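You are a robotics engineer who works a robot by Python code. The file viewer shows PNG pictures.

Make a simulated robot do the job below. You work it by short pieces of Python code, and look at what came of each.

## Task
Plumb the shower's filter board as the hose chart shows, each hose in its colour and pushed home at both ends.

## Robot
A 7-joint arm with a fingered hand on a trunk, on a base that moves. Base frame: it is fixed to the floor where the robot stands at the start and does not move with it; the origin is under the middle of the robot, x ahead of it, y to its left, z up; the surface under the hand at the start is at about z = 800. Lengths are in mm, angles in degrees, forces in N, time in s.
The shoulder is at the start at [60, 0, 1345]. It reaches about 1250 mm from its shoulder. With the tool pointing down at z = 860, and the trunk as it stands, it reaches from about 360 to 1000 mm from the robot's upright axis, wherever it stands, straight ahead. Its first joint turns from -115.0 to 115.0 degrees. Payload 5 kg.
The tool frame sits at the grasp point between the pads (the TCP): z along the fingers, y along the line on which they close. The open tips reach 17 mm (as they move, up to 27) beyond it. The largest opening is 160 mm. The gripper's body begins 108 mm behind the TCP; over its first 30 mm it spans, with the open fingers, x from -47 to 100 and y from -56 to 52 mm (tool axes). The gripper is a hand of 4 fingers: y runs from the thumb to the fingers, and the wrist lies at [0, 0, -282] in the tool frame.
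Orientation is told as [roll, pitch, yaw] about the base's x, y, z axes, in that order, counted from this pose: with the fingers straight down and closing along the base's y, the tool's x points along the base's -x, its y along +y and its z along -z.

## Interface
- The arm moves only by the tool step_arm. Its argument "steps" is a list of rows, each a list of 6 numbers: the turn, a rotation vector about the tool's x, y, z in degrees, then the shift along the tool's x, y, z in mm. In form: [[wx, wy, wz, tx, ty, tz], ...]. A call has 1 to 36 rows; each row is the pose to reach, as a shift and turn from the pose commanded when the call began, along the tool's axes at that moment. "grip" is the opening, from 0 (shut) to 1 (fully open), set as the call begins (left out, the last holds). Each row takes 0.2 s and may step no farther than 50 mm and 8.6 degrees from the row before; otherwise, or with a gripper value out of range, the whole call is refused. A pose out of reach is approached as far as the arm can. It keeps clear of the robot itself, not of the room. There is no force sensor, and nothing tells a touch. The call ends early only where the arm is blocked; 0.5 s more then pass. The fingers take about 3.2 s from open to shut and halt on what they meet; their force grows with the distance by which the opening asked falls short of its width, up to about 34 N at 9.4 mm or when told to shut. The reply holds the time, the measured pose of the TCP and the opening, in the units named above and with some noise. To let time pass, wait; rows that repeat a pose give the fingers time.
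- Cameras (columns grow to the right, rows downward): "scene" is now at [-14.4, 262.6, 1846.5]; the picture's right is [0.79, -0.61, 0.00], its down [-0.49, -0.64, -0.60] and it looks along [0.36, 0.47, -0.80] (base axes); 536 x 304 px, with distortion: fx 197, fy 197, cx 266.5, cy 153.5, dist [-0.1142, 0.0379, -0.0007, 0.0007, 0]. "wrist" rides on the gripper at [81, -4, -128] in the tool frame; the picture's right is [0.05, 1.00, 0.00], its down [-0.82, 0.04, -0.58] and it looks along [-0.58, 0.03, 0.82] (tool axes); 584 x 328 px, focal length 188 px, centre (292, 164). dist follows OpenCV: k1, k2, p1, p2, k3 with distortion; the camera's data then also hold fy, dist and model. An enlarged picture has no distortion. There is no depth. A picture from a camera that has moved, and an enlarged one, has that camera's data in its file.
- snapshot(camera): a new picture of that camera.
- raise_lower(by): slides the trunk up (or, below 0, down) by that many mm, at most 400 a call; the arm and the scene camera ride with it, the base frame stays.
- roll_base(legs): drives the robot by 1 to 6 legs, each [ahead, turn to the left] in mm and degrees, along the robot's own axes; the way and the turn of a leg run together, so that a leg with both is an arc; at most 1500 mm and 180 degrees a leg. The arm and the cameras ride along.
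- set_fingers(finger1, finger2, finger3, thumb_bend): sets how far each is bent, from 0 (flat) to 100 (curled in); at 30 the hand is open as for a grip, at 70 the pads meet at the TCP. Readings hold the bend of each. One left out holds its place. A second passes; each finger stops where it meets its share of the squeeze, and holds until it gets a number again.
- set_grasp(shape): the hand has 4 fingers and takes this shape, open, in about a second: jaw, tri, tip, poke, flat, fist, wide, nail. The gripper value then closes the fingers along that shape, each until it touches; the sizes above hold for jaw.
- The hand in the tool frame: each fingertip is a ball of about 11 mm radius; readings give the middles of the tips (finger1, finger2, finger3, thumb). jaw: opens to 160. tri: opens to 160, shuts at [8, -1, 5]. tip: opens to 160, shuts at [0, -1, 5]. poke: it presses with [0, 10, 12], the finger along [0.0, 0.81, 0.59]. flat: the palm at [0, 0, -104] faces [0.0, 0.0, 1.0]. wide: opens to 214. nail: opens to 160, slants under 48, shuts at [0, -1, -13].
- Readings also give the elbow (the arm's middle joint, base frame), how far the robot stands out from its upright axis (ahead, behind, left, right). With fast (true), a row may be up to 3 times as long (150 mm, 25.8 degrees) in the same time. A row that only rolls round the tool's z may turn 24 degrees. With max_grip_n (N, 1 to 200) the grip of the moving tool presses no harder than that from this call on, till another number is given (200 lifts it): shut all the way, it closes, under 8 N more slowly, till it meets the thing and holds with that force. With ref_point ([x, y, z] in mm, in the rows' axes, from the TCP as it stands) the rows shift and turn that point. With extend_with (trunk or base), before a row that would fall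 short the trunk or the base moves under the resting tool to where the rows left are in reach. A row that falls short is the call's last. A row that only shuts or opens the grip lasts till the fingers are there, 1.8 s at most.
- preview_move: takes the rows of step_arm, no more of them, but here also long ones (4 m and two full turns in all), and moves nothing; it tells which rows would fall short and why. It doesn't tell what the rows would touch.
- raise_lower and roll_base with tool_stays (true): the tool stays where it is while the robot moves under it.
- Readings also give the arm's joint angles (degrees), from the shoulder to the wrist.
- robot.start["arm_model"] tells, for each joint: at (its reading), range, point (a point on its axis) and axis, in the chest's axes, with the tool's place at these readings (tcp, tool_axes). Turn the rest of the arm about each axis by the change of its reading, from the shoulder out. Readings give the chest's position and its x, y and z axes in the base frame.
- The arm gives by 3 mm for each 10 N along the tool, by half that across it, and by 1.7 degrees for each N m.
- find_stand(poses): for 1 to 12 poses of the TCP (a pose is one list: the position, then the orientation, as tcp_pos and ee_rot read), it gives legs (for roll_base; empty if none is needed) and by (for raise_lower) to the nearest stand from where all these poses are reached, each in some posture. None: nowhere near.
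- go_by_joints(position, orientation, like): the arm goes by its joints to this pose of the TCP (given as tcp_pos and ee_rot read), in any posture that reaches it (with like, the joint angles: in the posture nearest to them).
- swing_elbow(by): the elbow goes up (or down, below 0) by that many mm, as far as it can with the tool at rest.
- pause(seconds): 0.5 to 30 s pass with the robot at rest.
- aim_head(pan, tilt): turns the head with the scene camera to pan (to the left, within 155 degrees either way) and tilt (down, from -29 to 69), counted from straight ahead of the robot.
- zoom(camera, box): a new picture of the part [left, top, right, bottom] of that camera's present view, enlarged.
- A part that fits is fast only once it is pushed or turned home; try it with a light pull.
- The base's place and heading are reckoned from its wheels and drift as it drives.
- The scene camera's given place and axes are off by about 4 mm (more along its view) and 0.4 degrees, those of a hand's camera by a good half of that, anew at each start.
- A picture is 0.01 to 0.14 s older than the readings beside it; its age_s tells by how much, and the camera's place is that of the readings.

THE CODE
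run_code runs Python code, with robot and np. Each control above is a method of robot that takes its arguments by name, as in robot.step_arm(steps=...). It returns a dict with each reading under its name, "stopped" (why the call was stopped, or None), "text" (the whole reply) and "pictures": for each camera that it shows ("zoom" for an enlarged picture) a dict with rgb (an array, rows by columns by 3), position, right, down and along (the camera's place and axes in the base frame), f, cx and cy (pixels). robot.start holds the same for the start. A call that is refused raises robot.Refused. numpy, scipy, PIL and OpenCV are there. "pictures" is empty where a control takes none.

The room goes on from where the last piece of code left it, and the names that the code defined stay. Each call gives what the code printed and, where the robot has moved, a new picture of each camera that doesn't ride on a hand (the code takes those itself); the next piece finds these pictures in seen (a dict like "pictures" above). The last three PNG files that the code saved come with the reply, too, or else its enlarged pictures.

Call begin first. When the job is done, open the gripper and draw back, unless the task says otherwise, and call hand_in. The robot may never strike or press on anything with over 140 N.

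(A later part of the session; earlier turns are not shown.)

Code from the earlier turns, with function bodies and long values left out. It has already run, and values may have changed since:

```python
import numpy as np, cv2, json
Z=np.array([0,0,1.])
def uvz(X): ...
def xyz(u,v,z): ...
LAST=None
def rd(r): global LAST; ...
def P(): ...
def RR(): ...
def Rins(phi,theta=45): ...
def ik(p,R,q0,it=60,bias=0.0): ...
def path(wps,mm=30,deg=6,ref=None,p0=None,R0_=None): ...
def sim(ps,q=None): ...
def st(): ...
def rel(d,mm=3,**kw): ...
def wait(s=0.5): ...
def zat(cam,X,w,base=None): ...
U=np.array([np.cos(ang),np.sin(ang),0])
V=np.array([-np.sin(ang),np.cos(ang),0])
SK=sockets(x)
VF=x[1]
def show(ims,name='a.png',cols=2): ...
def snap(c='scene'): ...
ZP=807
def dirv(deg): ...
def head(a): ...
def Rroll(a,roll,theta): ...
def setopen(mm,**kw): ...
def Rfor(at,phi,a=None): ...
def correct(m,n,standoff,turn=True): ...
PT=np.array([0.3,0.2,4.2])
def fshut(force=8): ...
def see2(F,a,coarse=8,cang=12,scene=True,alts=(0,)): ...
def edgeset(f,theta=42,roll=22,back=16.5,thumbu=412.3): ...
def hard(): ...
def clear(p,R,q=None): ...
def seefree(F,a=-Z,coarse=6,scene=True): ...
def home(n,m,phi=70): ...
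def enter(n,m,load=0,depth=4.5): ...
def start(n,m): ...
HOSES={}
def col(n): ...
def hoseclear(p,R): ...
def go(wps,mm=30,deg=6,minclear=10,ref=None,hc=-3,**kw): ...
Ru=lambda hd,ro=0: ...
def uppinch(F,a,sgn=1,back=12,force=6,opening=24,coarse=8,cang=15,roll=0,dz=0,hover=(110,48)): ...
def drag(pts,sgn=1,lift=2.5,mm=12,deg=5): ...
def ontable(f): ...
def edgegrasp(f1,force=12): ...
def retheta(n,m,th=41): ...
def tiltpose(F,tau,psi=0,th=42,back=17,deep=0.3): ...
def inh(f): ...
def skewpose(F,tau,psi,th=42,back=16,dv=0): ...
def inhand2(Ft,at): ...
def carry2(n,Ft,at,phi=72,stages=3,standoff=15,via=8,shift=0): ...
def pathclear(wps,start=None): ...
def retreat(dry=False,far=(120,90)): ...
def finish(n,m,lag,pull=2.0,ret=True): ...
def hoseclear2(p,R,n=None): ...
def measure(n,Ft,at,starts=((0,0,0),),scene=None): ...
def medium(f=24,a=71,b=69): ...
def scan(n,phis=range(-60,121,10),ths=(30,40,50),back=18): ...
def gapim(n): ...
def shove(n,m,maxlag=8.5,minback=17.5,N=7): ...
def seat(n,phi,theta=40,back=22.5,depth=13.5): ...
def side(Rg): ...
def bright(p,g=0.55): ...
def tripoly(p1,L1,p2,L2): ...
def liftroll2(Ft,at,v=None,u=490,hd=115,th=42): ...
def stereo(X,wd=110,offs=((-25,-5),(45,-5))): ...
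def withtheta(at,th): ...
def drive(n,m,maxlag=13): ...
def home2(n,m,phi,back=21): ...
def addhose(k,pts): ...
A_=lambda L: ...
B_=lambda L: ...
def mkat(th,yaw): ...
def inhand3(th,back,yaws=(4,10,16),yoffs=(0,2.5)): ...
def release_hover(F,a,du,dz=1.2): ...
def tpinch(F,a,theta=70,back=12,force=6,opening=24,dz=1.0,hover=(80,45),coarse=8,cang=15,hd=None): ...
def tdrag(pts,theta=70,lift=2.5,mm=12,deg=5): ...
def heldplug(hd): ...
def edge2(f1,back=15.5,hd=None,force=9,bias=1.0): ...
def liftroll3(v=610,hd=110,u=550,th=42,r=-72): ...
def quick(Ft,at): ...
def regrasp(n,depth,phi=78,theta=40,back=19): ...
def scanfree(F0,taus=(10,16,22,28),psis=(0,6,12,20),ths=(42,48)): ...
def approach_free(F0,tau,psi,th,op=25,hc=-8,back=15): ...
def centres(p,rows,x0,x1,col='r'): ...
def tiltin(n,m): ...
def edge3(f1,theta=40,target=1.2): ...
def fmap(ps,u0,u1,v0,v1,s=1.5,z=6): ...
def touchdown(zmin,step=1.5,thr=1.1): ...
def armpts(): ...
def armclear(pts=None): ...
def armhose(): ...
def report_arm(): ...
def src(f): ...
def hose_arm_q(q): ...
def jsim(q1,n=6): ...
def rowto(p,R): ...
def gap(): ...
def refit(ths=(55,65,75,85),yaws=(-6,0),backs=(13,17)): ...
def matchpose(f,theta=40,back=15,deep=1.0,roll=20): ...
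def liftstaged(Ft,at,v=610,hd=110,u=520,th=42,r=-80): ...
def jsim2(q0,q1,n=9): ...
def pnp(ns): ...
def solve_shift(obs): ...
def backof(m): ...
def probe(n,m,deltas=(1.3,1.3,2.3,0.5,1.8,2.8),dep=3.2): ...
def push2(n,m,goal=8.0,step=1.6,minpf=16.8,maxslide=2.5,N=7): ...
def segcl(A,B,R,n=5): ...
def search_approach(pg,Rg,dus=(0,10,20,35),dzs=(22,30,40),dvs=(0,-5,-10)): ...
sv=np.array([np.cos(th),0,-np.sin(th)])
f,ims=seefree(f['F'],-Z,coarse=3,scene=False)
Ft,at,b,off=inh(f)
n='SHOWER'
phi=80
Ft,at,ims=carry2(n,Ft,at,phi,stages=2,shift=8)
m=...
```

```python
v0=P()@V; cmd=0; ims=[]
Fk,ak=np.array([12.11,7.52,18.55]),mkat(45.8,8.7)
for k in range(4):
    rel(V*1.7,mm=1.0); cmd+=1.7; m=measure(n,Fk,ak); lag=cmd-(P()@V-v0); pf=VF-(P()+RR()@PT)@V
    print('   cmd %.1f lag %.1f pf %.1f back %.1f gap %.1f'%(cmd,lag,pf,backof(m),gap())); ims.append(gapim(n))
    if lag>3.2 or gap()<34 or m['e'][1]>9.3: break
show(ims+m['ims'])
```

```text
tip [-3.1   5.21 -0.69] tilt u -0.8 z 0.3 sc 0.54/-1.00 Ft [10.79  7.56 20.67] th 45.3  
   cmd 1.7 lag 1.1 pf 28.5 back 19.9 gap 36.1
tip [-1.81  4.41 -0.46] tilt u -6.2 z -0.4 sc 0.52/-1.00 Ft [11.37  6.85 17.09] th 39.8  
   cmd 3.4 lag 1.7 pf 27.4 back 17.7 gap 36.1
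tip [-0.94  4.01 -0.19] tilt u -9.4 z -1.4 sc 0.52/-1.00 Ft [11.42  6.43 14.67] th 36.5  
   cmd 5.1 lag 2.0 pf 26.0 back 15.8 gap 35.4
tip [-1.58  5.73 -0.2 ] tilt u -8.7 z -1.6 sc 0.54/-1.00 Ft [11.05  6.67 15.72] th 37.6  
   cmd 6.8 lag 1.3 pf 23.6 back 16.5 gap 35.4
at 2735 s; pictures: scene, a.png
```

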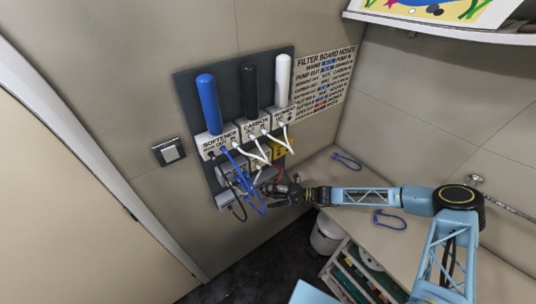

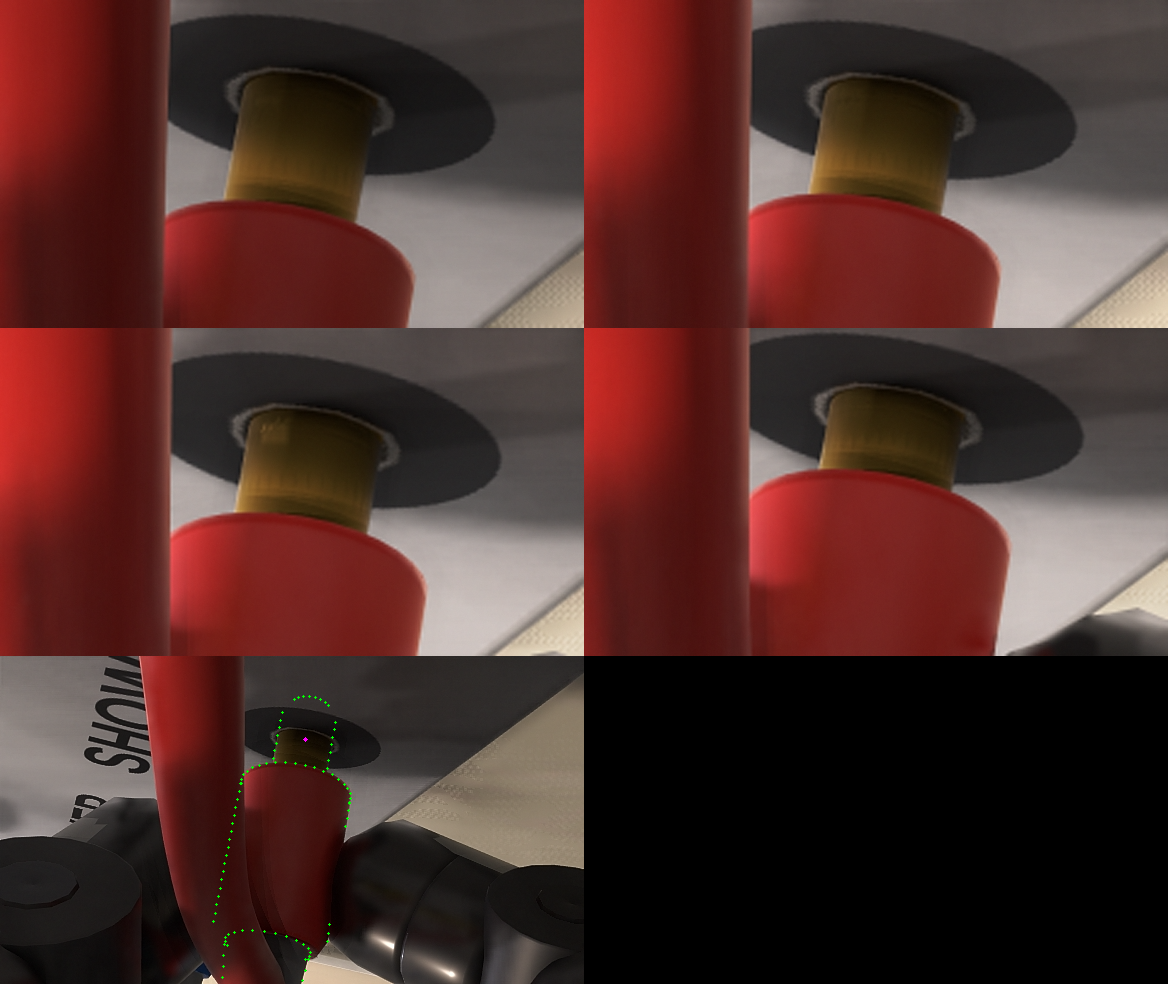

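```python
for k in range(3):
    aa=uvz(m['f']['a'])
    if abs(aa[0])<0.06: break
    rel(U*np.clip(18*aa[0],-1.5,1.5)+Z*np.clip(18*aa[2],-0.5,0.5)+V*0.5,mm=1); m=measure(n,m['Ft'],m['at'])
m,lag2=push2(n,m,goal=9.0,N=4); show(m['ims']+[gapim(n)])
```

```text
tip [-1.41  7.37  0.05] tilt u -4.5 z 1.0 sc 0.54/-1.00 Ft [11.61  6.56 15.9 ] th 42.0  
tip [-3.44  8.09 -0.8 ] tilt u -5.0 z -2.0 sc 0.57/-1.00 Ft [11.2   7.14 15.77] th 40.9  
tip [-1.92  7.87 -0.44] tilt u -2.0 z -1.0 sc 0.64/-1.00 Ft [11.75  6.96 14.9 ] th 44.0  
tip [-2.1   7.94 -0.45] tilt u -1.6 z -0.6 sc 0.57/-1.00 Ft [11.7   6.6  13.23] th 44.6  
   cmd 1.6 lag 0.6 pf 21.4 back 15.2 gap 35.4
tip [-1.7   9.2  -0.29] tilt u 2.8 z 0.5 sc 0.61/-1.00 Ft [10.92  6.75 13.44] th 49.2  
   cmd 3.2 lag -0.8 pf 18.4 back 14.9 gap 35.5
at 2740 s; pictures: scene, a.png
```

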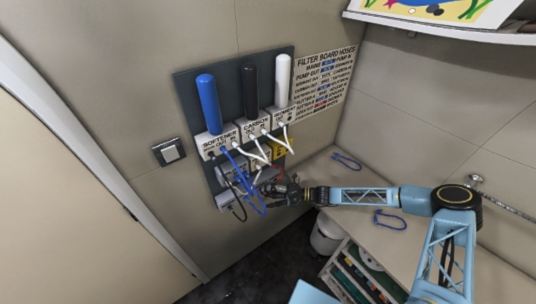

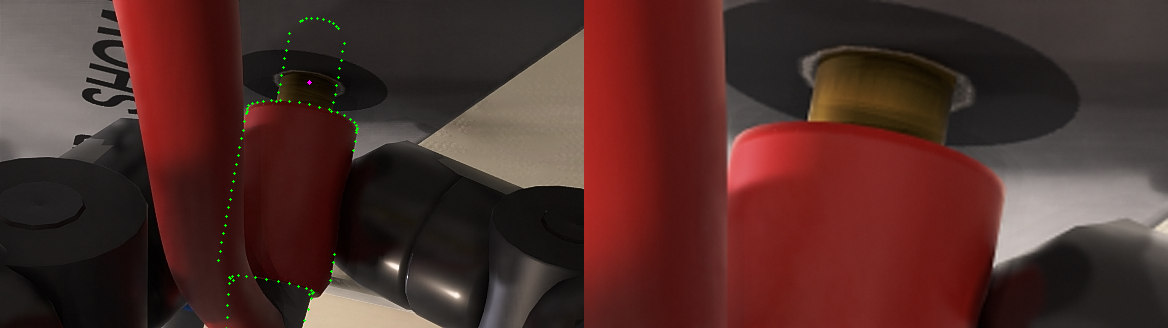

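```python
for ph in (80,86,92):
    Rg=Rins(ph,40); c=SK[n]-V*19; p_=c-Rg@PT; print(ph,sim(path([(p_,Rg)],10,4))[1:],hoseclear(p_,Rg))
setopen(24,max_grip_n=200); m=regrasp(n,8.5,86,back=21); show(m['ims']+[gapim(n)])
```

```text
80 (np.float64(2.8607451370890805e-06), (2.3, 'row3', 14)) (57.4, 'red', 2, 4)
86 (np.float64(2.396447474228365e-06), (2.1, 'row3', 14)) (56.2, 'red', 2, 4)
92 (np.float64(1.9897969117639703e-06), (2.0, 'row3', 14)) (56.0, 'red', 2, 4)
tip [-0.93  8.75 -0.05] tilt u 1.0 z -0.0 sc 0.77/-1.00 Ft [13.91  0.53 21.59] th 41.0  
pinch off [-0.16  0.22  1.53]
tip [-1.27  9.1  -0.06] tilt u 1.5 z 0.1 sc 0.72/-1.00 Ft [13.66  0.41 20.22] th 41.5
at 2745 s; pictures: scene, a.png
```

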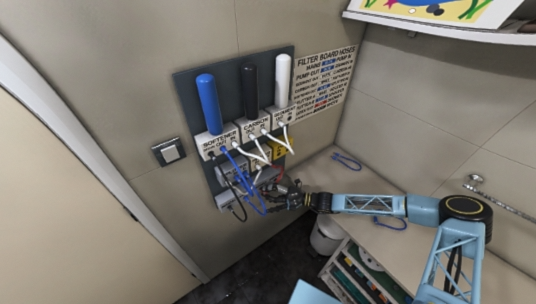

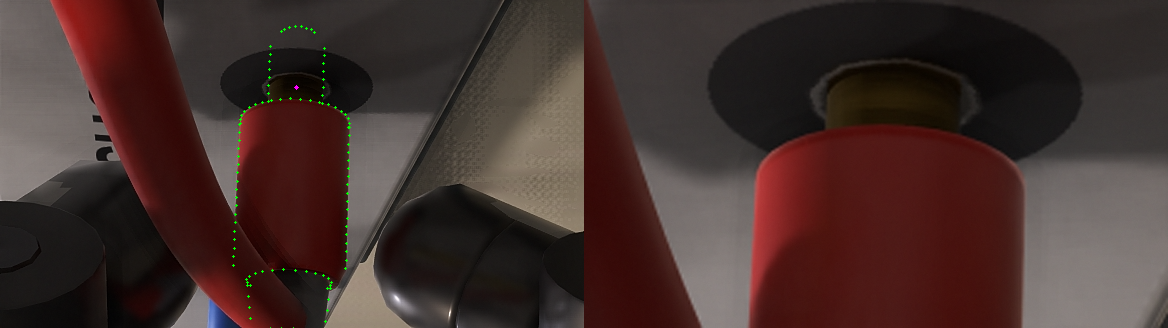

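```python
hard(); m=measure(n,m['Ft'],m['at']); m,lag=drive(n,m); show(m['ims']+[gapim(n)])
```

```text
hard gap 31.9 [[30.2, 125.6, -16.1], [0.2, 13.8, 5.0], [-30.8, 126.7, -15.4], [-0.1, -18.1, 3.4]]
tip [-1.36  8.8  -0.27] tilt u -0.4 z -0.6 sc 0.77/-1.00 Ft [13.5  -0.01 19.16] th 39.5  
tip [-1.45  8.79 -0.26] tilt u -0.1 z -0.8 sc 0.82/-1.00 Ft [13.53  0.26 18.86] th 39.8  
   cmd 2.3 lag 2.1 pinch-face 25.4
tip [-1.69  9.5  -0.32] tilt u 0.4 z -0.2 sc 0.81/-1.00 Ft [13.27  0.15 19.08] th 40.5  
   cmd 4.6 lag 2.8 pinch-face 23.8
tip [-1.48 10.52 -0.53] tilt u -0.2 z -0.3 sc 0.78/-1.00 Ft [13.15  0.16 18.84] th 40.0  
   cmd 6.9 lag 4.3 pinch-face 23.1
tip [-0.82 13.33 -0.18] tilt u 0.2 z -0.1 sc 0.74/-1.00 Ft [13.55  0.14 18.11] th 40.3  
   cmd 9.2 lag 2.9 pinch-face 19.4
tip [-0.9  14.35 -0.22] tilt u -0.5 z -0.3 sc 0.62/-1.00 Ft [13.51  0.17 17.7 ] th 39.7  
   cmd 11.5 lag 4.2 pinch-face 18.3
tip [-0.64 14.19 -0.28] tilt u -1.0 z -0.5 sc 0.65/-1.00 Ft [13.18  0.31 17.59] th 39.1  
   cmd 13.8 lag 6.4 pinch-face 18.2
tip [-0.81 14.3  -0.27] tilt u -0.8 z -0.4 sc 0.63/-1.00 Ft [13.16  0.22 17.28] th 39.6  
   cmd 16.1 lag 8.2 pinch-face 17.7
at 2756 s; pictures: scene, a.png
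```

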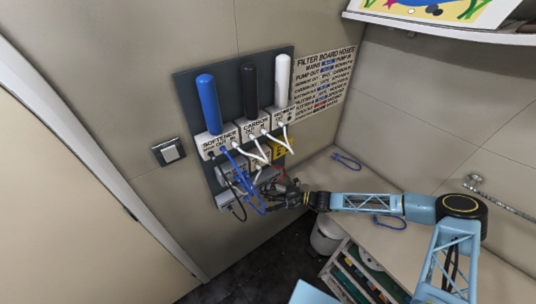

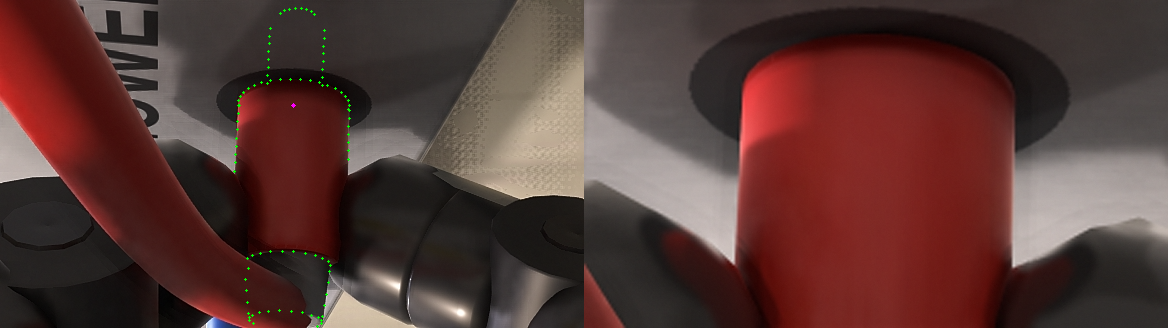

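```python
m=finish(n,m,lag,ret=False); g1=gapim(n)
p0=P()
go([(p0-V*8+Z*2,None),(p0-V*50+Z*3,None),(p0-V*90+U*30+Z*10,None),(p0-V*140+U*110+Z*90,None)],mm=10,minclear=-15,hc=-12); st(); wait(0.8)
w=snap('wrist'); pw=zat('wrist',xyz(270,660,960),230,w); ps=zat('scene',xyz(270,660,960),80)
show([bright(pw),bright(ps),g1])
```

```text
tip [-0.7  14.13 -0.19] tilt u 0.2 z 0.1 sc 0.70/-1.00 Ft [13.94  0.01 17.98] th 40.1  
tip [-0.76 14.32 -0.03] tilt u 0.8 z 0.3 sc 0.73/-1.00 Ft [14.21 -0.13 16.87] th 40.8  
DEPTH pulled 14.1 released 14.3
uvz [327.09 537.44 971.  ] q [ 36.4  73.   55.6 118.6  46.2  44.2  30. ] elbow [ 539.06  -42.8  1265.8 ] open 25.4 stop None t 2767.1
at 2768 s; pictures: scene, a.png
```

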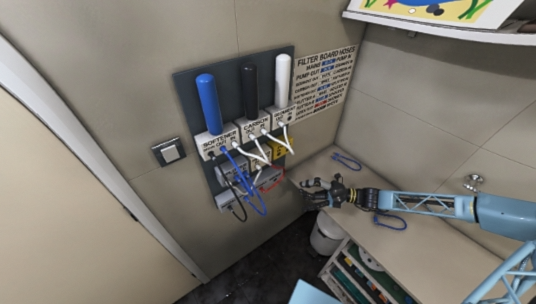

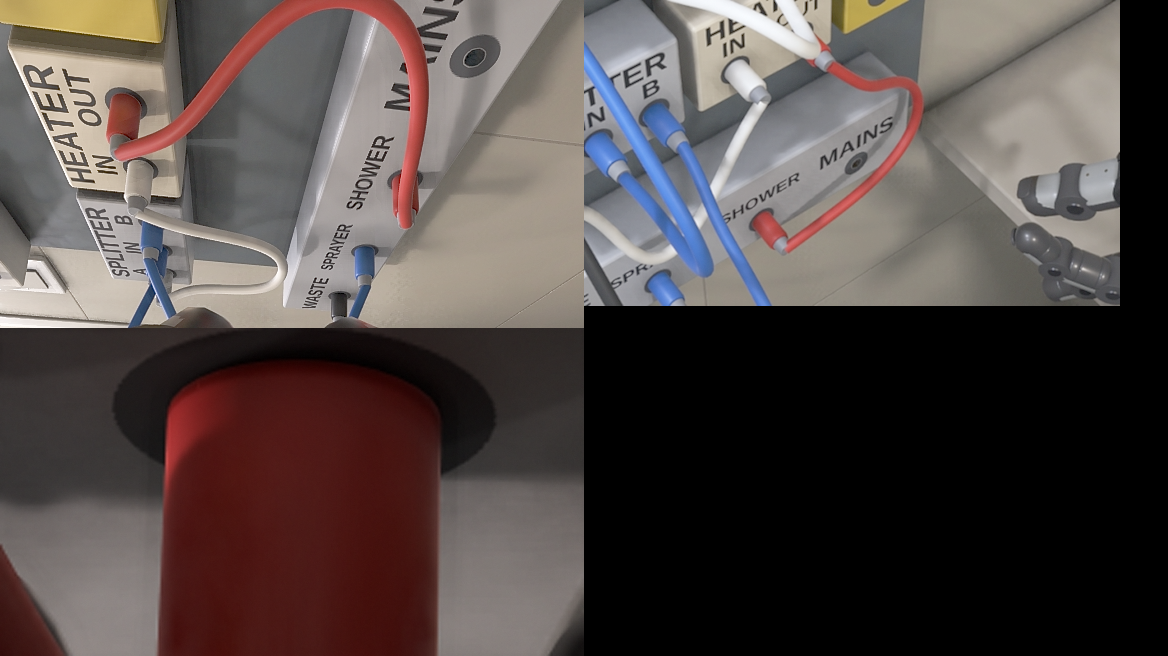

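```python
L1=[(120,155),(170,133),(215,85),(265,25),(320,0),(380,5),(412,35),(421,90),(416,150),(407,222)]
L2=[(826-584,62),(850-584,75),(880-584,84),(905-584,82),(916-584,98),(912-584,130),(888-584,168),(850-584,200),(820-584,222),(787-584,247)]
pts_=tripoly(pw,L1,ps,L2)
```

```text
[ 258.67  663.65 1048.16] [0.04 0.04]
[ 303.44  640.66 1016.27] [0.08 0.08]
[298.03 673.93 999.72] [0.01 0.01]
[298.79 711.59 978.62] [0.04 0.04]
[337.93 677.73 959.84] [0.01 0.01]
[340.53 675.75 937.19] [0.06 0.06]
[334.44 671.49 922.44] [0.21 0.21]
[314.94 666.61 910.57] [0.13 0.13]
[283.74 664.39 900.12] [0.1 0.1]
[220.94 667.8  880.06] [0.39 0.39]
at 2768 s; pictures: none, as the robot has not moved
```

```python
addhose('red',[(256,699,1050),(256,667,1050),(280,662,1020),(305,672,995),(330,678,968),(340,676,940),(334,671,922),(315,667,910),(284,664,900),(221,668,880),(220,699,880)])
wps=[(xyz(400,480,1030),RR()),(xyz(500,400,1020),Rroll(dirv(100),-35,65)),(xyz(570,270,980),Ru(100))]
for k in range(1,4): print(sim(path(wps[:k],25,7)))
go(wps,mm=25,deg=7); st()
w=snap('wrist'); show([fmap(w,440,780,80,400,2.2,z=805),bright(w)],cols=2)
```

```text
(array([ 42.38,  65.19,  55.3 , 115.34,  42.94,  55.7 ,  37.87]), np.float64(4.034832445794289e-06), (62.7, 'table', 18))
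(array([ 33.61,  45.38,  49.12, 101.01,   5.2 ,  65.95,  30.71]), np.float64(4.069404510808332e-06), (62.7, 'table', 18))
(array([ 27.69,  27.78,  35.69, 116.09, -23.43,  43.2 ,  36.43]), np.float64(4.069404510808332e-06), (62.7, 'table', 18))
uvz [572.08 270.33 981.  ] q [ 27.   27.3  34.6 116.  -22.5  42.9  35.3] elbow [ 316.75   36.01 1571.2 ] open 25.3 stop None t 2773.0
at 2773 s; pictures: scene, a.png
```

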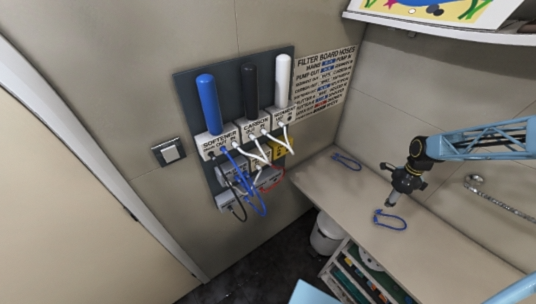

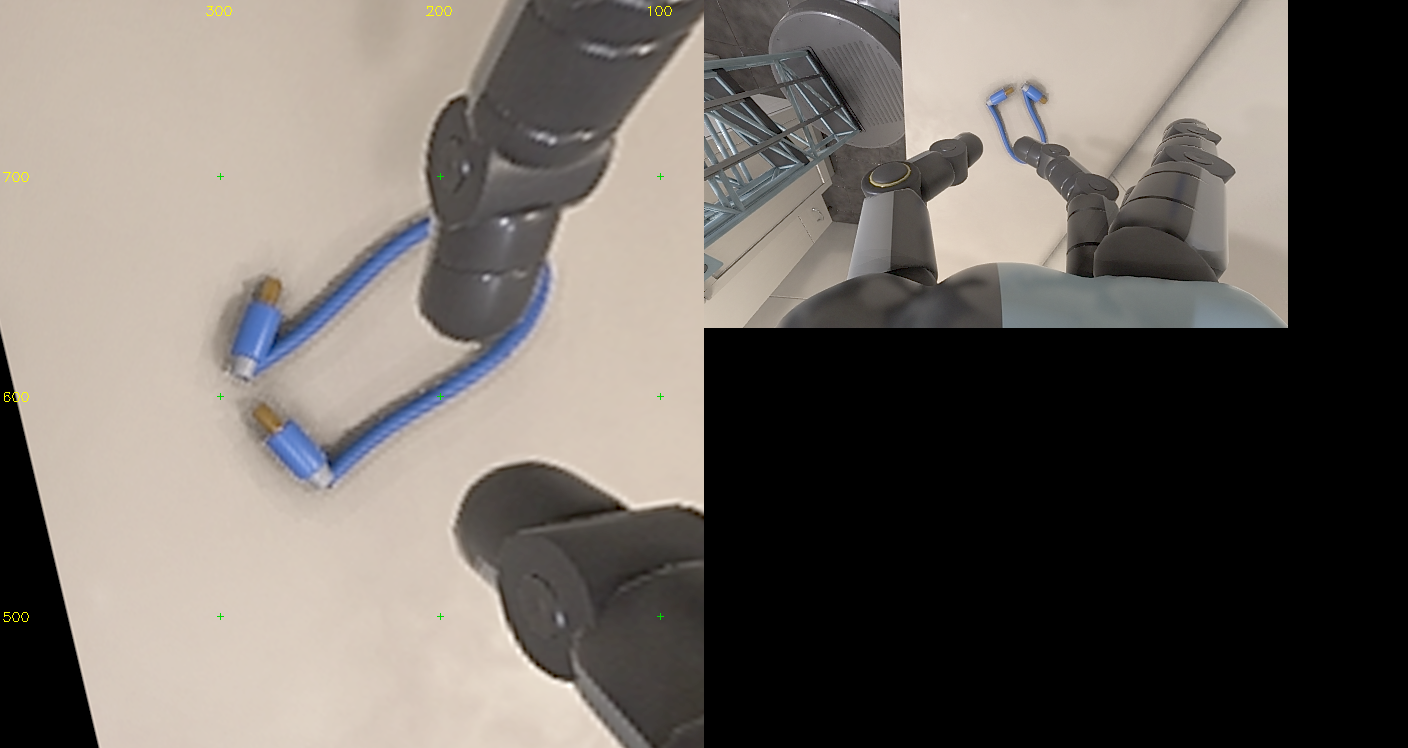

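```python
ims=uppinch(xyz(585.5,275,ZP),dirv(43),sgn=1,hover=(80,48),dz=0.6,back=11)
show(ims)
```

```text
plug [585.42 274.16 809.41] head 42.4 pitch 1.2 sc 0.76
uvz [577.83 266.14 818.91] q [  9.7  39.6  12.5 117.2 -19.1  24.5  88.8] elbow [ 393.58  122.11 1502.7 ] open 24.3 stop None t 2780.0
gap 32.7 [[30.8, 125.6, -15.2], [0.0, 14.6, 5.1], [-30.7, 125.4, -14.9], [0.0, -18.1, 4.4]]
at 2784 s; pictures: scene, a.png
```

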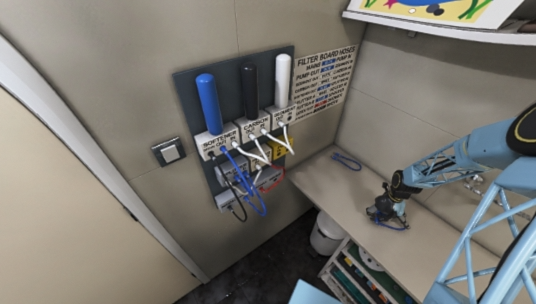

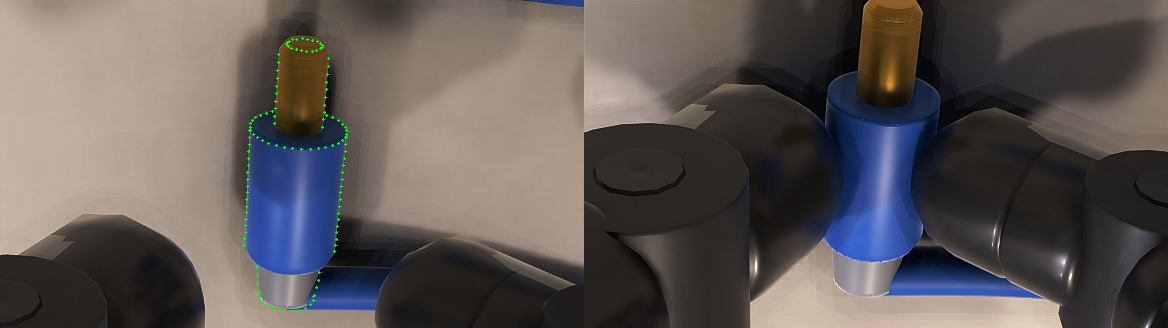

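```python
drag([(562,280,80),(555,330,100),(550,430,100),(535,510,110)],sgn=1,lift=1.5,mm=14)
w=snap('wrist'); show([bright(w),bright(zat('scene',xyz(560,450,800),70))])
```

```text
gap 31.9
uvz [534.61 508.49 821.9 ] q [ -0.1  50.1  29.2  99.8 -35.8  40.1  53.1] elbow [ 418.88  211.07 1435.2 ] open 131.5 stop None t 2790.0
at 2790 s; pictures: scene, a.png
```

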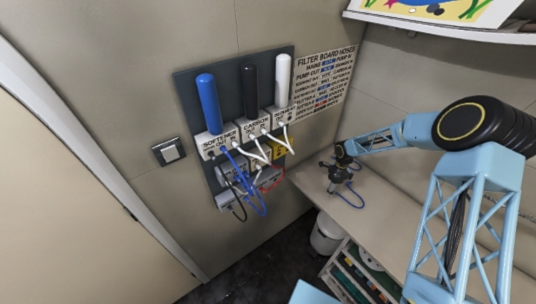

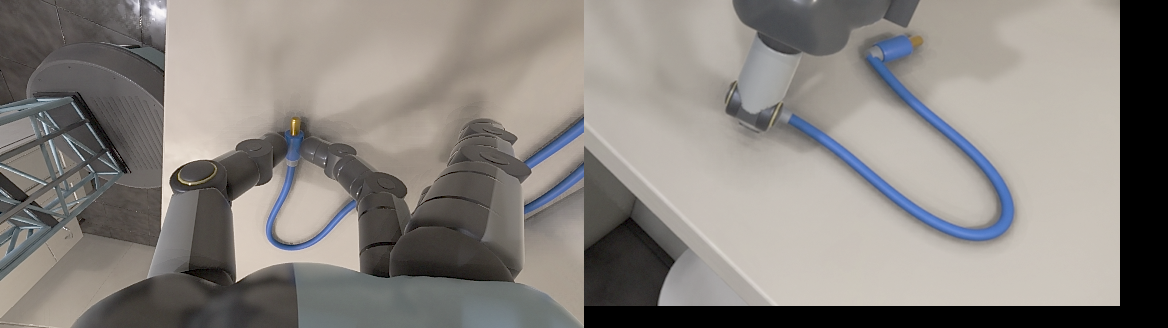

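```python
drag([(500,555,122),(460,600,122),(440,620,118),(429.5,630,114)],sgn=1,lift=0,mm=12)
f,ims=heldplug(114); show(ims)
```

```text
gap 31.9
uvz [430.97 633.57 821.5 ] q [-13.1  53.   30.5  94.4 -36.4  42.9  60.9] elbow [ 374.26  296.36 1417.8 ] open 131.4 stop None t 2794.4
[427.09 642.77 809.36] 114.12566507147879 0.8585858585858586 [-0.41  0.91  0.03]
at 2795 s; pictures: scene, a.png
```

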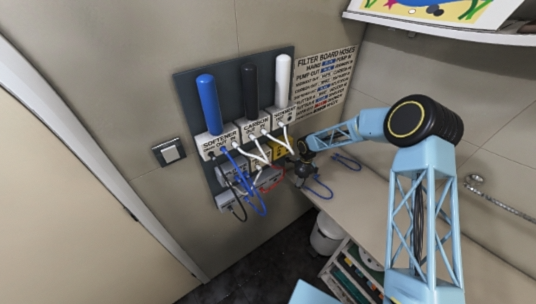

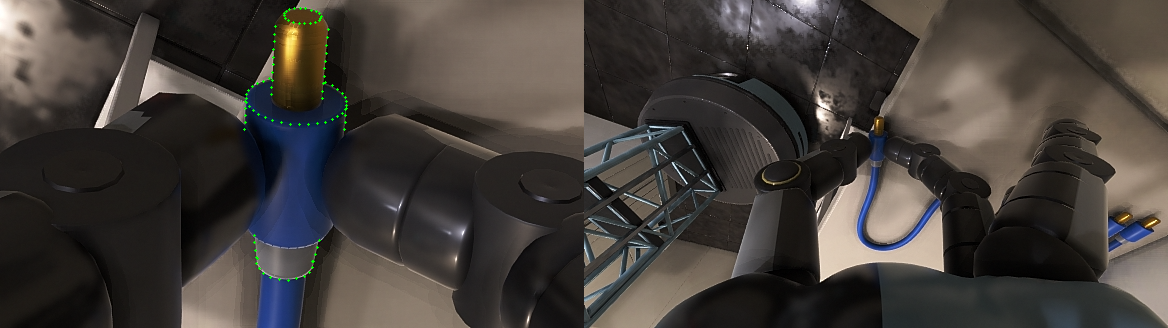

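```python
f1,ims=release_hover(f['F'].copy(),f['a'],-3.0,dz=1.0)
if 3<LAST['joint angles'][2]<40:
    r=robot.swing_elbow(by=-60); rd(r); st()
    f1,ims=see2(f1['F'],f1['a'],coarse=4)
show(list(ims))
```

```text
uvz [416.66 615.69 849.3 ] q [ 12.   54.2  38.2 121.4 -48.4 -20.7  46.2] elbow [ 462.05  139.99 1408.4 ] open 23.0 stop None t 2801.3
plug [424.54 640.61 809.11] head 115.8 pitch 4.4 139 141
uvz [415.99 615.03 849.6 ] q [ 21.8  62.2  50.9 121.5 -20.2 -13.3  10.7] elbow [ 508.39   77.93 1351.8 ] open 23.0 stop None t 2803.3
plug [423.88 640.34 809.77] head 116.0 pitch 4.4 129 141
at 2804 s; pictures: scene, a.png
```

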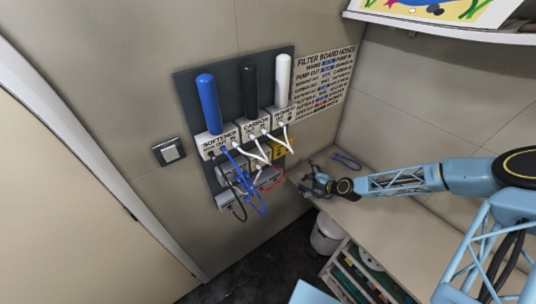

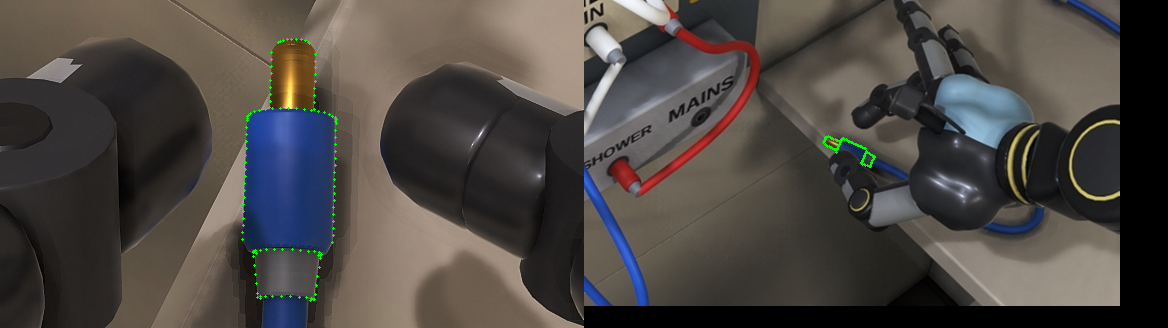

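```python
def edge4(f1,target=0.6,back=16,theta=40):
    f2,ims0=edgeset(dict(f1),theta=theta,back=back,thumbu=413.3)
    for k in range(4):
        f2,ims=see2(f2['F'],f2['a'],coarse=3,scene=False); Ft,at,b,off=inh(f2)
        th=np.arctan2(at[0],at[2]); sv=np.array([np.cos(th),0,-np.sin(th)]); dp=-off@sv; T=np.array(LAST['fingertips'])
        print('   deep %.2f finger z %.1f'%(dp,(P()+RR()@T[1])[2]))
        if abs(dp-target)<0.5: break
        if abs(dp-target)>5: show(list(ims)); raise Exception('off')
        rel(RR()@sv*(target-dp)*0.9,mm=1.5)
    fshut(10); Ft,at,dp,sc,im=quick(Ft,at); rel(Z*6,mm=3); Ft,at,dp,sc,im2=quick(Ft,at)
    return Ft,at,dp,sc,[ims[0],im,im2]
Ft,at,dp,sc,ims=edge4(f1); show(ims); st()
a=dirv(110); wps=[(P()+Z*8,RR()),(xyz(470,618,848),Rroll(a,5,42)),(xyz(505,610,905),Rroll(a,-28,42)),(xyz(520,610,955),Rroll(a,-62,42)),(xyz(520,610,1050),Rroll(a,-80,42))]
for k in range(2,6): print(sim(path(wps[:k],22,8)))
```

```text
shift 1.4971019084739066
plug [424.05 638.96 809.01] head 116.5 pitch 4.8 110 126
plug [424.07 639.01 808.94] head 116.6 pitch 4.9 70 77
  rel: theta 44.9 yaw 1.2 back 15.5 off [ 0.09  3.   -0.18]
   deep -0.19 finger z 812.7
plug [423.72 639.67 809.51] head 116.6 pitch 4.7 73 81
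  rel: theta 44.8 yaw 1.2 back 16.6 off [-0.46  2.86  0.37]
   deep 0.59 finger z 813.9
gap 35.8 [[30.6, 124.2, -13.9], [0.7, 18.4, 5.5], [-30.1, 123.9, -13.4], [-0.9, -17.4, 5.8]]
t 2812.7 theta 45.7 yaw 0.7 back 17.0 deep 0.77 y 1.4 gap 35.8 sc 0.90
t 2814.1 theta 46.7 yaw 0.8 back 17.0 deep 0.92 y 1.5 gap 35.8 sc 0.90
uvz [429.67 619.37 815.4 ] q [ 24.5  70.   52.5 117.1 -26.   -9.    8.2] elbow [ 529.91   55.15 1288.8 ] open 130.8 stop None t 2814.1
(array([ 25.93,  67.37,  55.83, 110.06, -16.79,   7.73,  17.8 ]), np.float64(3.5725985107684e-06), (8.4, 'table', 0))
(array([25.74, 71.86, 59.89, 90.21, -3.57, 46.06, 28.87]), np.float64(3.5725985107684e-06), (8.4, 'table', 0))
(array([20.26, 78.4 , 58.62, 71.48,  9.32, 74.95, 46.78]), np.float64(9.809998175613295e-06), (8.4, 'table', 0))
(array([19.77, 77.54, 61.07, 67.9 , 18.65, 84.8 , 62.06]), np.float64(1.7654561372345738e-05), (8.4, 'table', 0))
at 2814 s; pictures: scene, a.png
```

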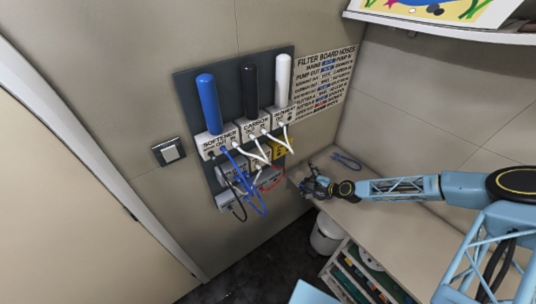

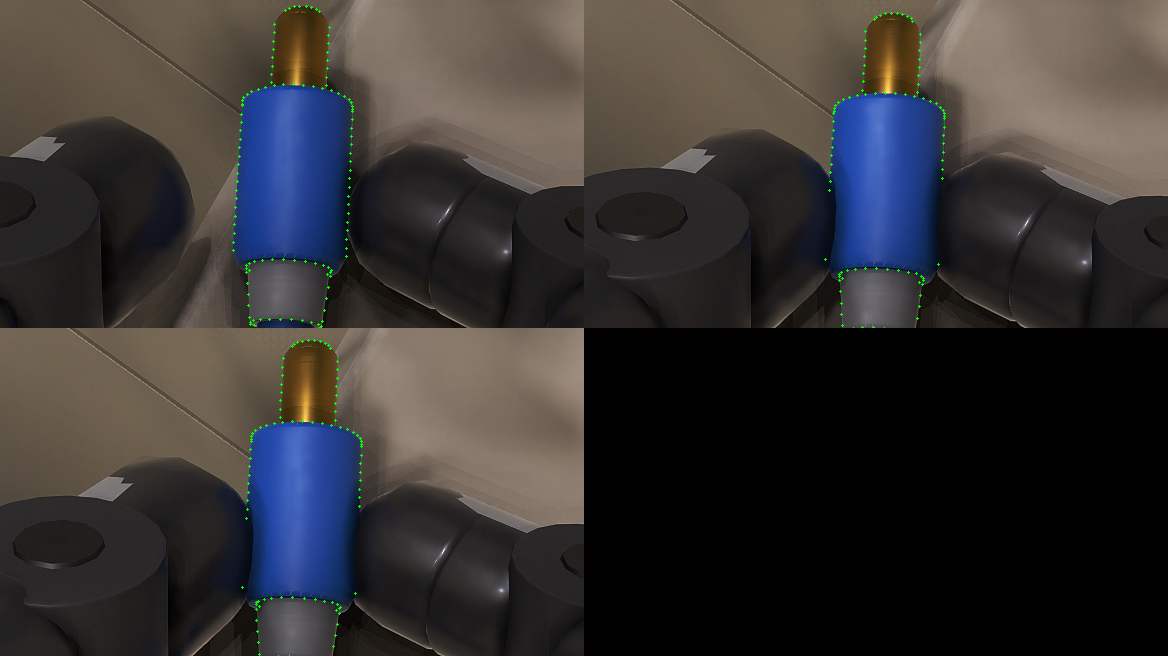

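```python
def lift2(Ft,at):
    a=dirv(110); ims=[]
    stages=[[(xyz(470,618,848),Rroll(a,5,42))],[(xyz(505,610,905),Rroll(a,-28,42)),(xyz(520,610,955),Rroll(a,-62,42))],[(xyz(520,610,1050),Rroll(a,-84,42))]]
    for wps in stages:
        go(wps,mm=22,deg=8,minclear=-20)
        Ft,at,dp,sc,im=quick(Ft,at)
        if sc<0.62: Ft,at,dp,sc,im=refit(ths=(50,62,75),yaws=(0,),backs=(16,))
        ims.append(im)
        if gap()<32.5: print('SLIPPING'); break
    return Ft,at,dp,sc,ims
Ft,at,dp,sc,ims=lift2(Ft,at); st(); show(ims+[snap('wrist')])
```

```text
t 2815.7 theta 48.2 yaw 1.4 back 17.0 deep 1.01 y 1.6 gap 35.8 sc 0.95
t 2819.0 theta 53.3 yaw -1.6 back 16.8 deep 1.38 y 2.0 gap 35.8 sc 0.86
t 2821.3 theta 52.2 yaw -2.8 back 16.7 deep 0.96 y 2.1 gap 35.8 sc 0.86
uvz [ 519.11  611.2  1050.56] q [19.3 78.2 60.3 67.3 21.3 86.2 64.1] elbow [ 544.54  102.56 1223.4 ] open 130.2 stop None t 2821.3
at 2823 s; pictures: scene, a.png
```

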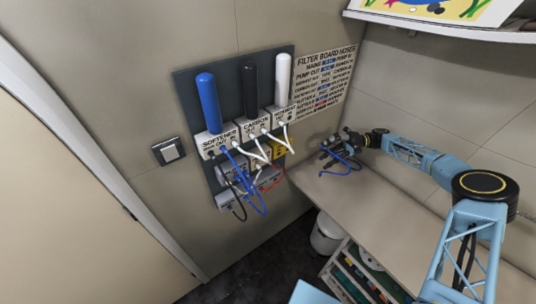

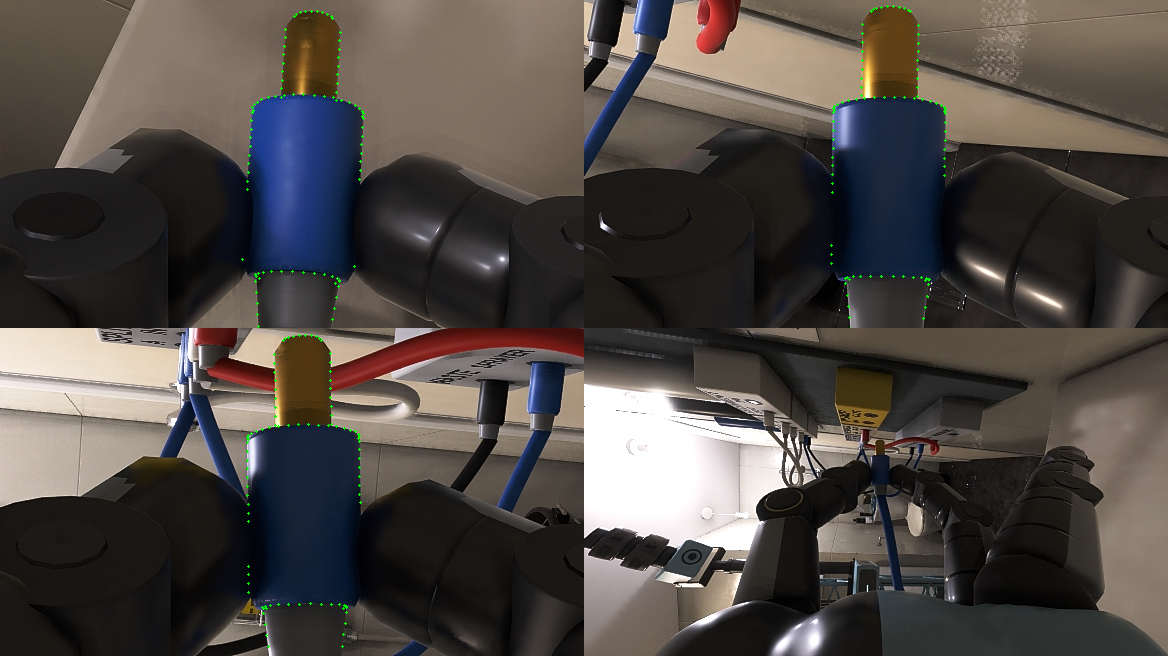

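```python
z0=zat('scene',xyz(540,570,970),60); show([bright(z0)])
n='MAINS'
for ph in (72,80,88,95):
    Rg=Rfor(at,ph); tipt=Ft+at*14
    for dep in (-3,8):
        pT=SK[n]+V*dep-Rg@tipt
        q=ik(pT,Rg,np.array([30,65,55,115,50,45,30.]))[0]
        print(ph,dep,clear(pT,Rg,q),hoseclear(pT,Rg),np.round(q))
```

```text
72 -3 (18.4, 'row3', 13) (-15.0, 'red', 7, 0) [ 13.  71.  46. 100.  41.  46.  33.]
72 8 (7.4, 'row3', 13) (-10.8, 'red', 7, 1) [12. 71. 46. 99. 41. 46. 34.]
80 -3 (18.4, 'row3', 13) (-14.7, 'red', 7, 0) [13. 75. 46. 98. 42. 52. 36.]
80 8 (7.4, 'row3', 13) (-11.8, 'red', 7, 1) [12. 75. 46. 97. 42. 52. 37.]
88 -3 (18.4, 'row3', 13) (-13.8, 'red', 7, 0) [13. 78. 46. 96. 43. 56. 39.]
88 8 (7.4, 'row3', 13) (-12.6, 'red', 6, 2) [12. 79. 47. 94. 43. 56. 39.]
95 -3 (17.2, 'table', 24) (-12.7, 'red', 7, 0) [13. 82. 47. 94. 45. 60. 41.]
95 8 (7.4, 'row3', 13) (-11.8, 'red', 6, 1) [12. 82. 47. 92. 45. 60. 42.]
at 2823 s; pictures: a.png
```

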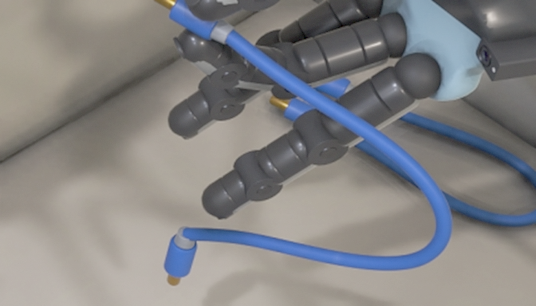

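```python
n='MAINS'; phi=80
Rg=Rfor(at,phi); tipt=Ft+at*14
pT=SK[n]-V*6-Rg@tipt
wps=[(xyz(400,580,1050),Rg),(pT-V*75+Z*150,Rg),(pT-V*70+Z*40,Rg),(pT-V*55-Z*26,Rg),(pT-V*2-Z*26,Rg)]
for k in range(1,6): print(sim(path(wps[:k],20,6)),hoseclear(*wps[k-1]))
go(wps[:4],mm=16,deg=5,minclear=3); st()
Ft,at,dp,sc,im=quick(Ft,at)
go(wps[4:],mm=8,deg=5,minclear=3,hc=-6); st()
Ft,at,dp,sc,im2=quick(Ft,at)
show([im,im2,bright(snap('wrist')),bright(zat('scene',SK[n]-V*20,50))])
```

```text
(array([ 31.35,  68.68,  63.36, 100.37,  25.48,  57.71,  58.38]), np.float64(1.4169047246212904e-05), (38.5, 'back', 24)) (114.8, 'red', 3, 14)
(array([ 31.3 ,  69.43,  65.21, 111.14,  27.87,  46.86,  54.29]), np.float64(1.4169047246212904e-05), (38.5, 'back', 24)) (62.7, 'red', 2, 14)
(array([ 28.02,  78.33,  58.73, 107.47,  24.12,  45.27,  48.38]), np.float64(1.4169047246212904e-05), (38.5, 'back', 24)) (56.6, 'red', 7, 14)
(array([ 24.97,  84.05,  55.59, 102.65,  22.28,  45.21,  45.66]), np.float64(1.4169047246212904e-05), (22.3, 'table', 20)) (43.3, 'red', 7, 13)
(array([19.68, 85.18, 56.6 , 96.96, 23.2 , 45.39, 47.51]), np.float64(1.4169047246212904e-05), (22.3, 'table', 20)) (6.4, 'red', 7, 2)
uvz [311.45 604.97 858.1 ] q [ 24.8  84.2  55.4 102.2  22.2  45.7  45.6] elbow [ 553.14   54.27 1169.4 ] open 130.2 stop None t 2829.1
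t 2829.9 theta 54.3 yaw -6.8 back 16.2 deep 0.70 y 2.0 gap 35.8 sc 0.93
uvz [309.94 656.72 854.  ] q [19.6 85.4 56.3 97.1 23.5 45.2 47. ] elbow [ 549.3    98.34 1159.  ] open 130.2 stop None t 2832.4
t 2833.2 theta 54.1 yaw -6.8 back 16.1 deep 0.58 y 2.0 gap 35.8 sc 0.94
at 2834 s; pictures: scene, a.png
```

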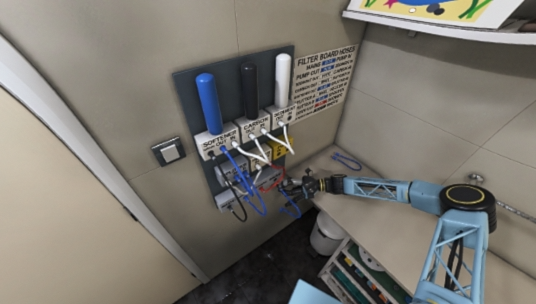

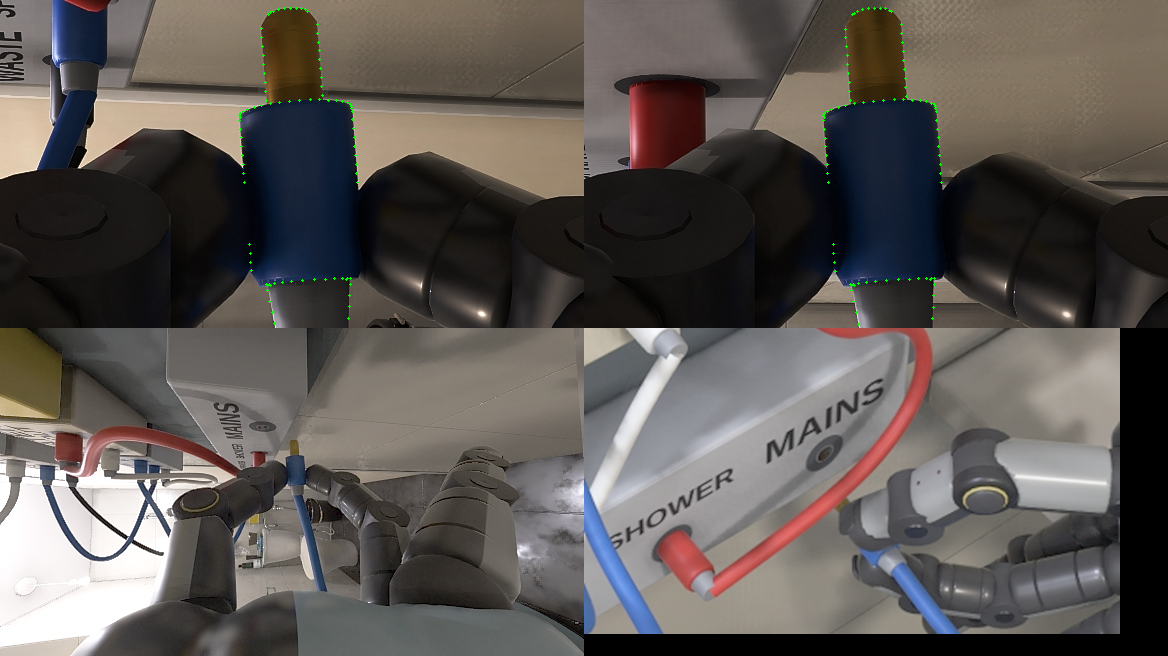

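```python
REDFULL=HOSES['red'].copy(); HOSES['red']=REDFULL[:4]
Rg=Rfor(at,phi); tipt=Ft+at*14
go([(SK[n]-V*5-Z*12-Rg@tipt,Rg),(SK[n]-V*5-Rg@tipt,Rg)],mm=4,deg=2,minclear=0,ref=tipt)
m=measure(n,Ft,at); print(gap())
show(m['ims']+[bright(snap('wrist')),bright(zat('scene',SK[n]-V*20,50))])
```

```text
tip [ 0.92 -4.9   2.86] tilt u -0.6 z 0.1 sc 0.93/-1.00 Ft [13.62  0.39 12.99] th 53.7  
34.5
at 2838 s; pictures: scene, a.png
```

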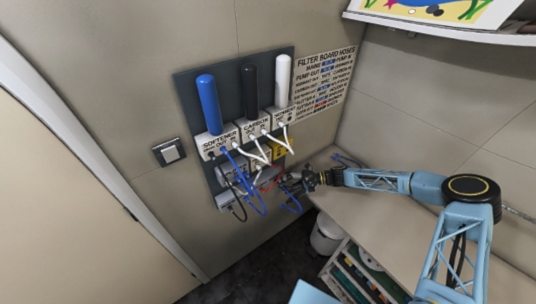

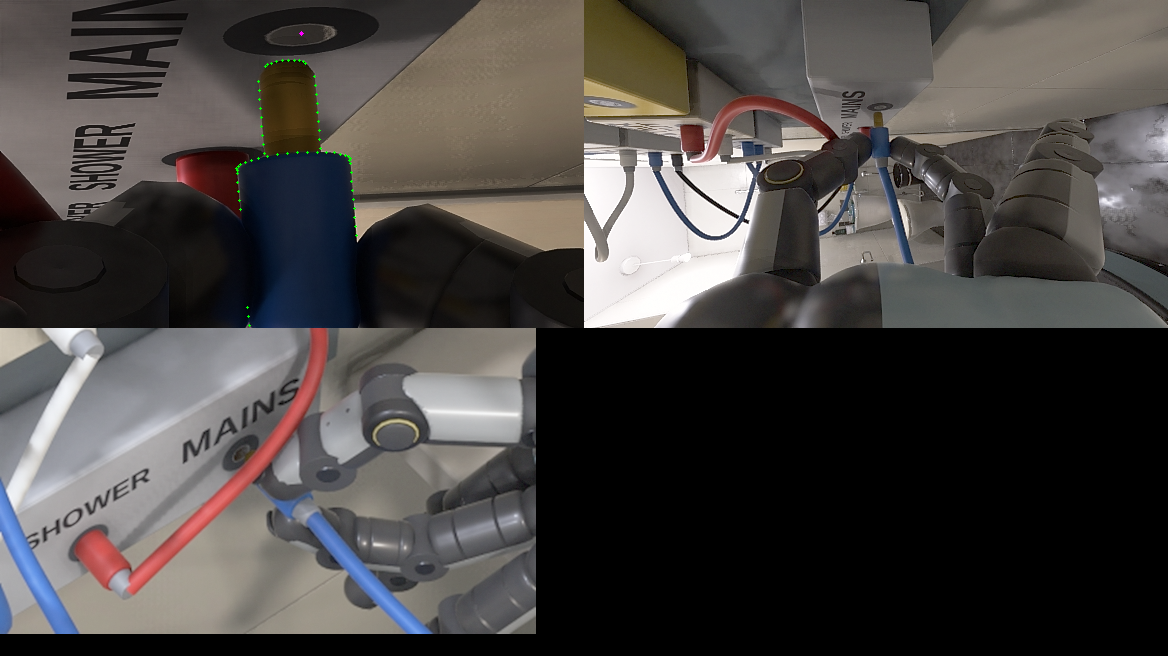

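```python
correct(m,n,2.5); m=measure(n,m['Ft'],m['at'])
if m['sc']>0.55:
    m,ok=probe(n,m,deltas=(0.3,0.3,1.3,-0.7,0.8,0.0)); print(ok)
show(m['ims']+[gapim(n)])
```

```text
tip [ 0.33 -2.57 -0.3 ] tilt u 1.8 z 0.8 sc 0.79/-1.00 Ft [13.64  0.38 13.46] th 55.7  
tip [ 0.61 -2.66 -0.19] tilt u 1.8 z 0.8 sc 0.81/-1.00 Ft [13.78  0.34 13.18] th 55.7  
tip [ 0.69 -2.6   0.71] tilt u 4.6 z 1.5 sc 0.74/-1.00 Ft [14.22  0.29 12.99] th 58.6  
tip [ 1.09 -2.64  0.77] tilt u 6.8 z 1.9 sc 0.71/-1.00 Ft [14.8   0.19 12.65] th 61.0  
tip [-0.84  2.89 -0.15] tilt u 3.7 z 1.9 sc 0.95/-1.00 Ft [13.68  0.1  13.56] th 57.9  
  delta 0.3 back 16.2 gap 34.5
True
at 2846 s; pictures: scene, a.png
```

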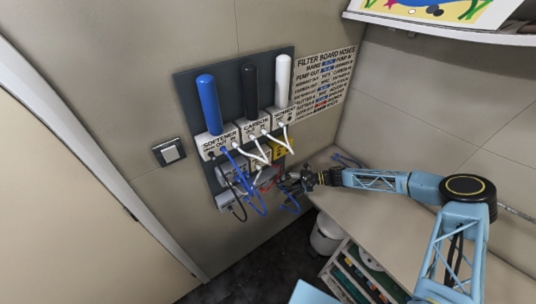

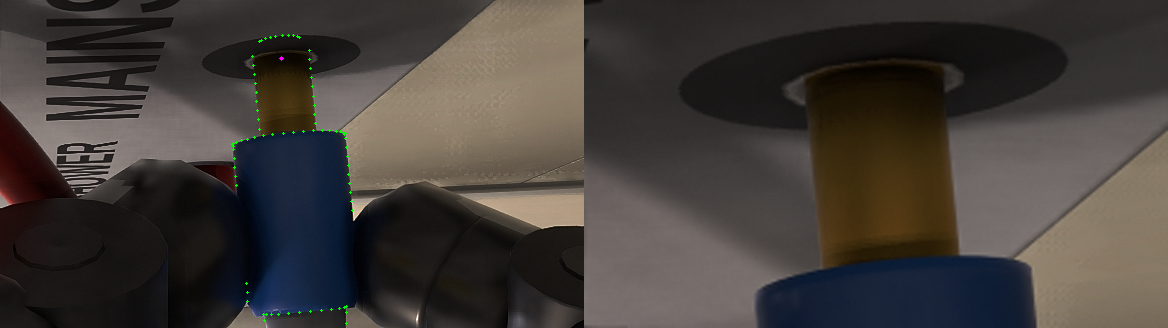

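```python
m,lag=push2(n,m,goal=8.3,N=8,minpf=17.5,maxslide=3.5); show(m['ims']+[gapim(n)])
```

```text
tip [-2.03  4.13 -0.47] tilt u -0.5 z 1.0 sc 0.91/-1.00 Ft [12.59  0.31 14.31] th 53.5  
   cmd 1.6 lag 0.5 pf 25.4 back 15.7 gap 34.5
tip [-1.33  4.97 -0.25] tilt u 0.9 z 1.9 sc 0.93/-1.00 Ft [12.7   0.17 13.85] th 55.1  
   cmd 3.2 lag 1.0 pf 24.3 back 15.5 gap 34.5
tip [-1.68  6.3  -0.33] tilt u 0.6 z 0.7 sc 0.95/-1.00 Ft [12.65  0.66 13.87] th 54.6  
   cmd 4.8 lag 1.8 pf 23.5 back 15.5 gap 35.5
tip [-2.12  7.9  -0.45] tilt u -0.5 z 1.1 sc 0.88/-1.00 Ft [12.43  0.47 13.63] th 53.5  
   cmd 6.4 lag 1.0 pf 21.1 back 15.2 gap 35.5
tip [-1.74  8.27 -0.35] tilt u 0.1 z 0.3 sc 0.89/-1.00 Ft [12.19  1.04 13.73] th 54.0  
   cmd 8.0 lag 1.9 pf 20.3 back 15.0 gap 35.5
tip [-2.35  8.99 -0.56] tilt u -0.1 z 1.2 sc 0.88/-1.00 Ft [10.65  0.99 12.91] th 53.9  
   cmd 9.6 lag 2.0 pf 18.9 back 13.3 gap 32.7
at 2858 s; pictures: scene, a.png
```

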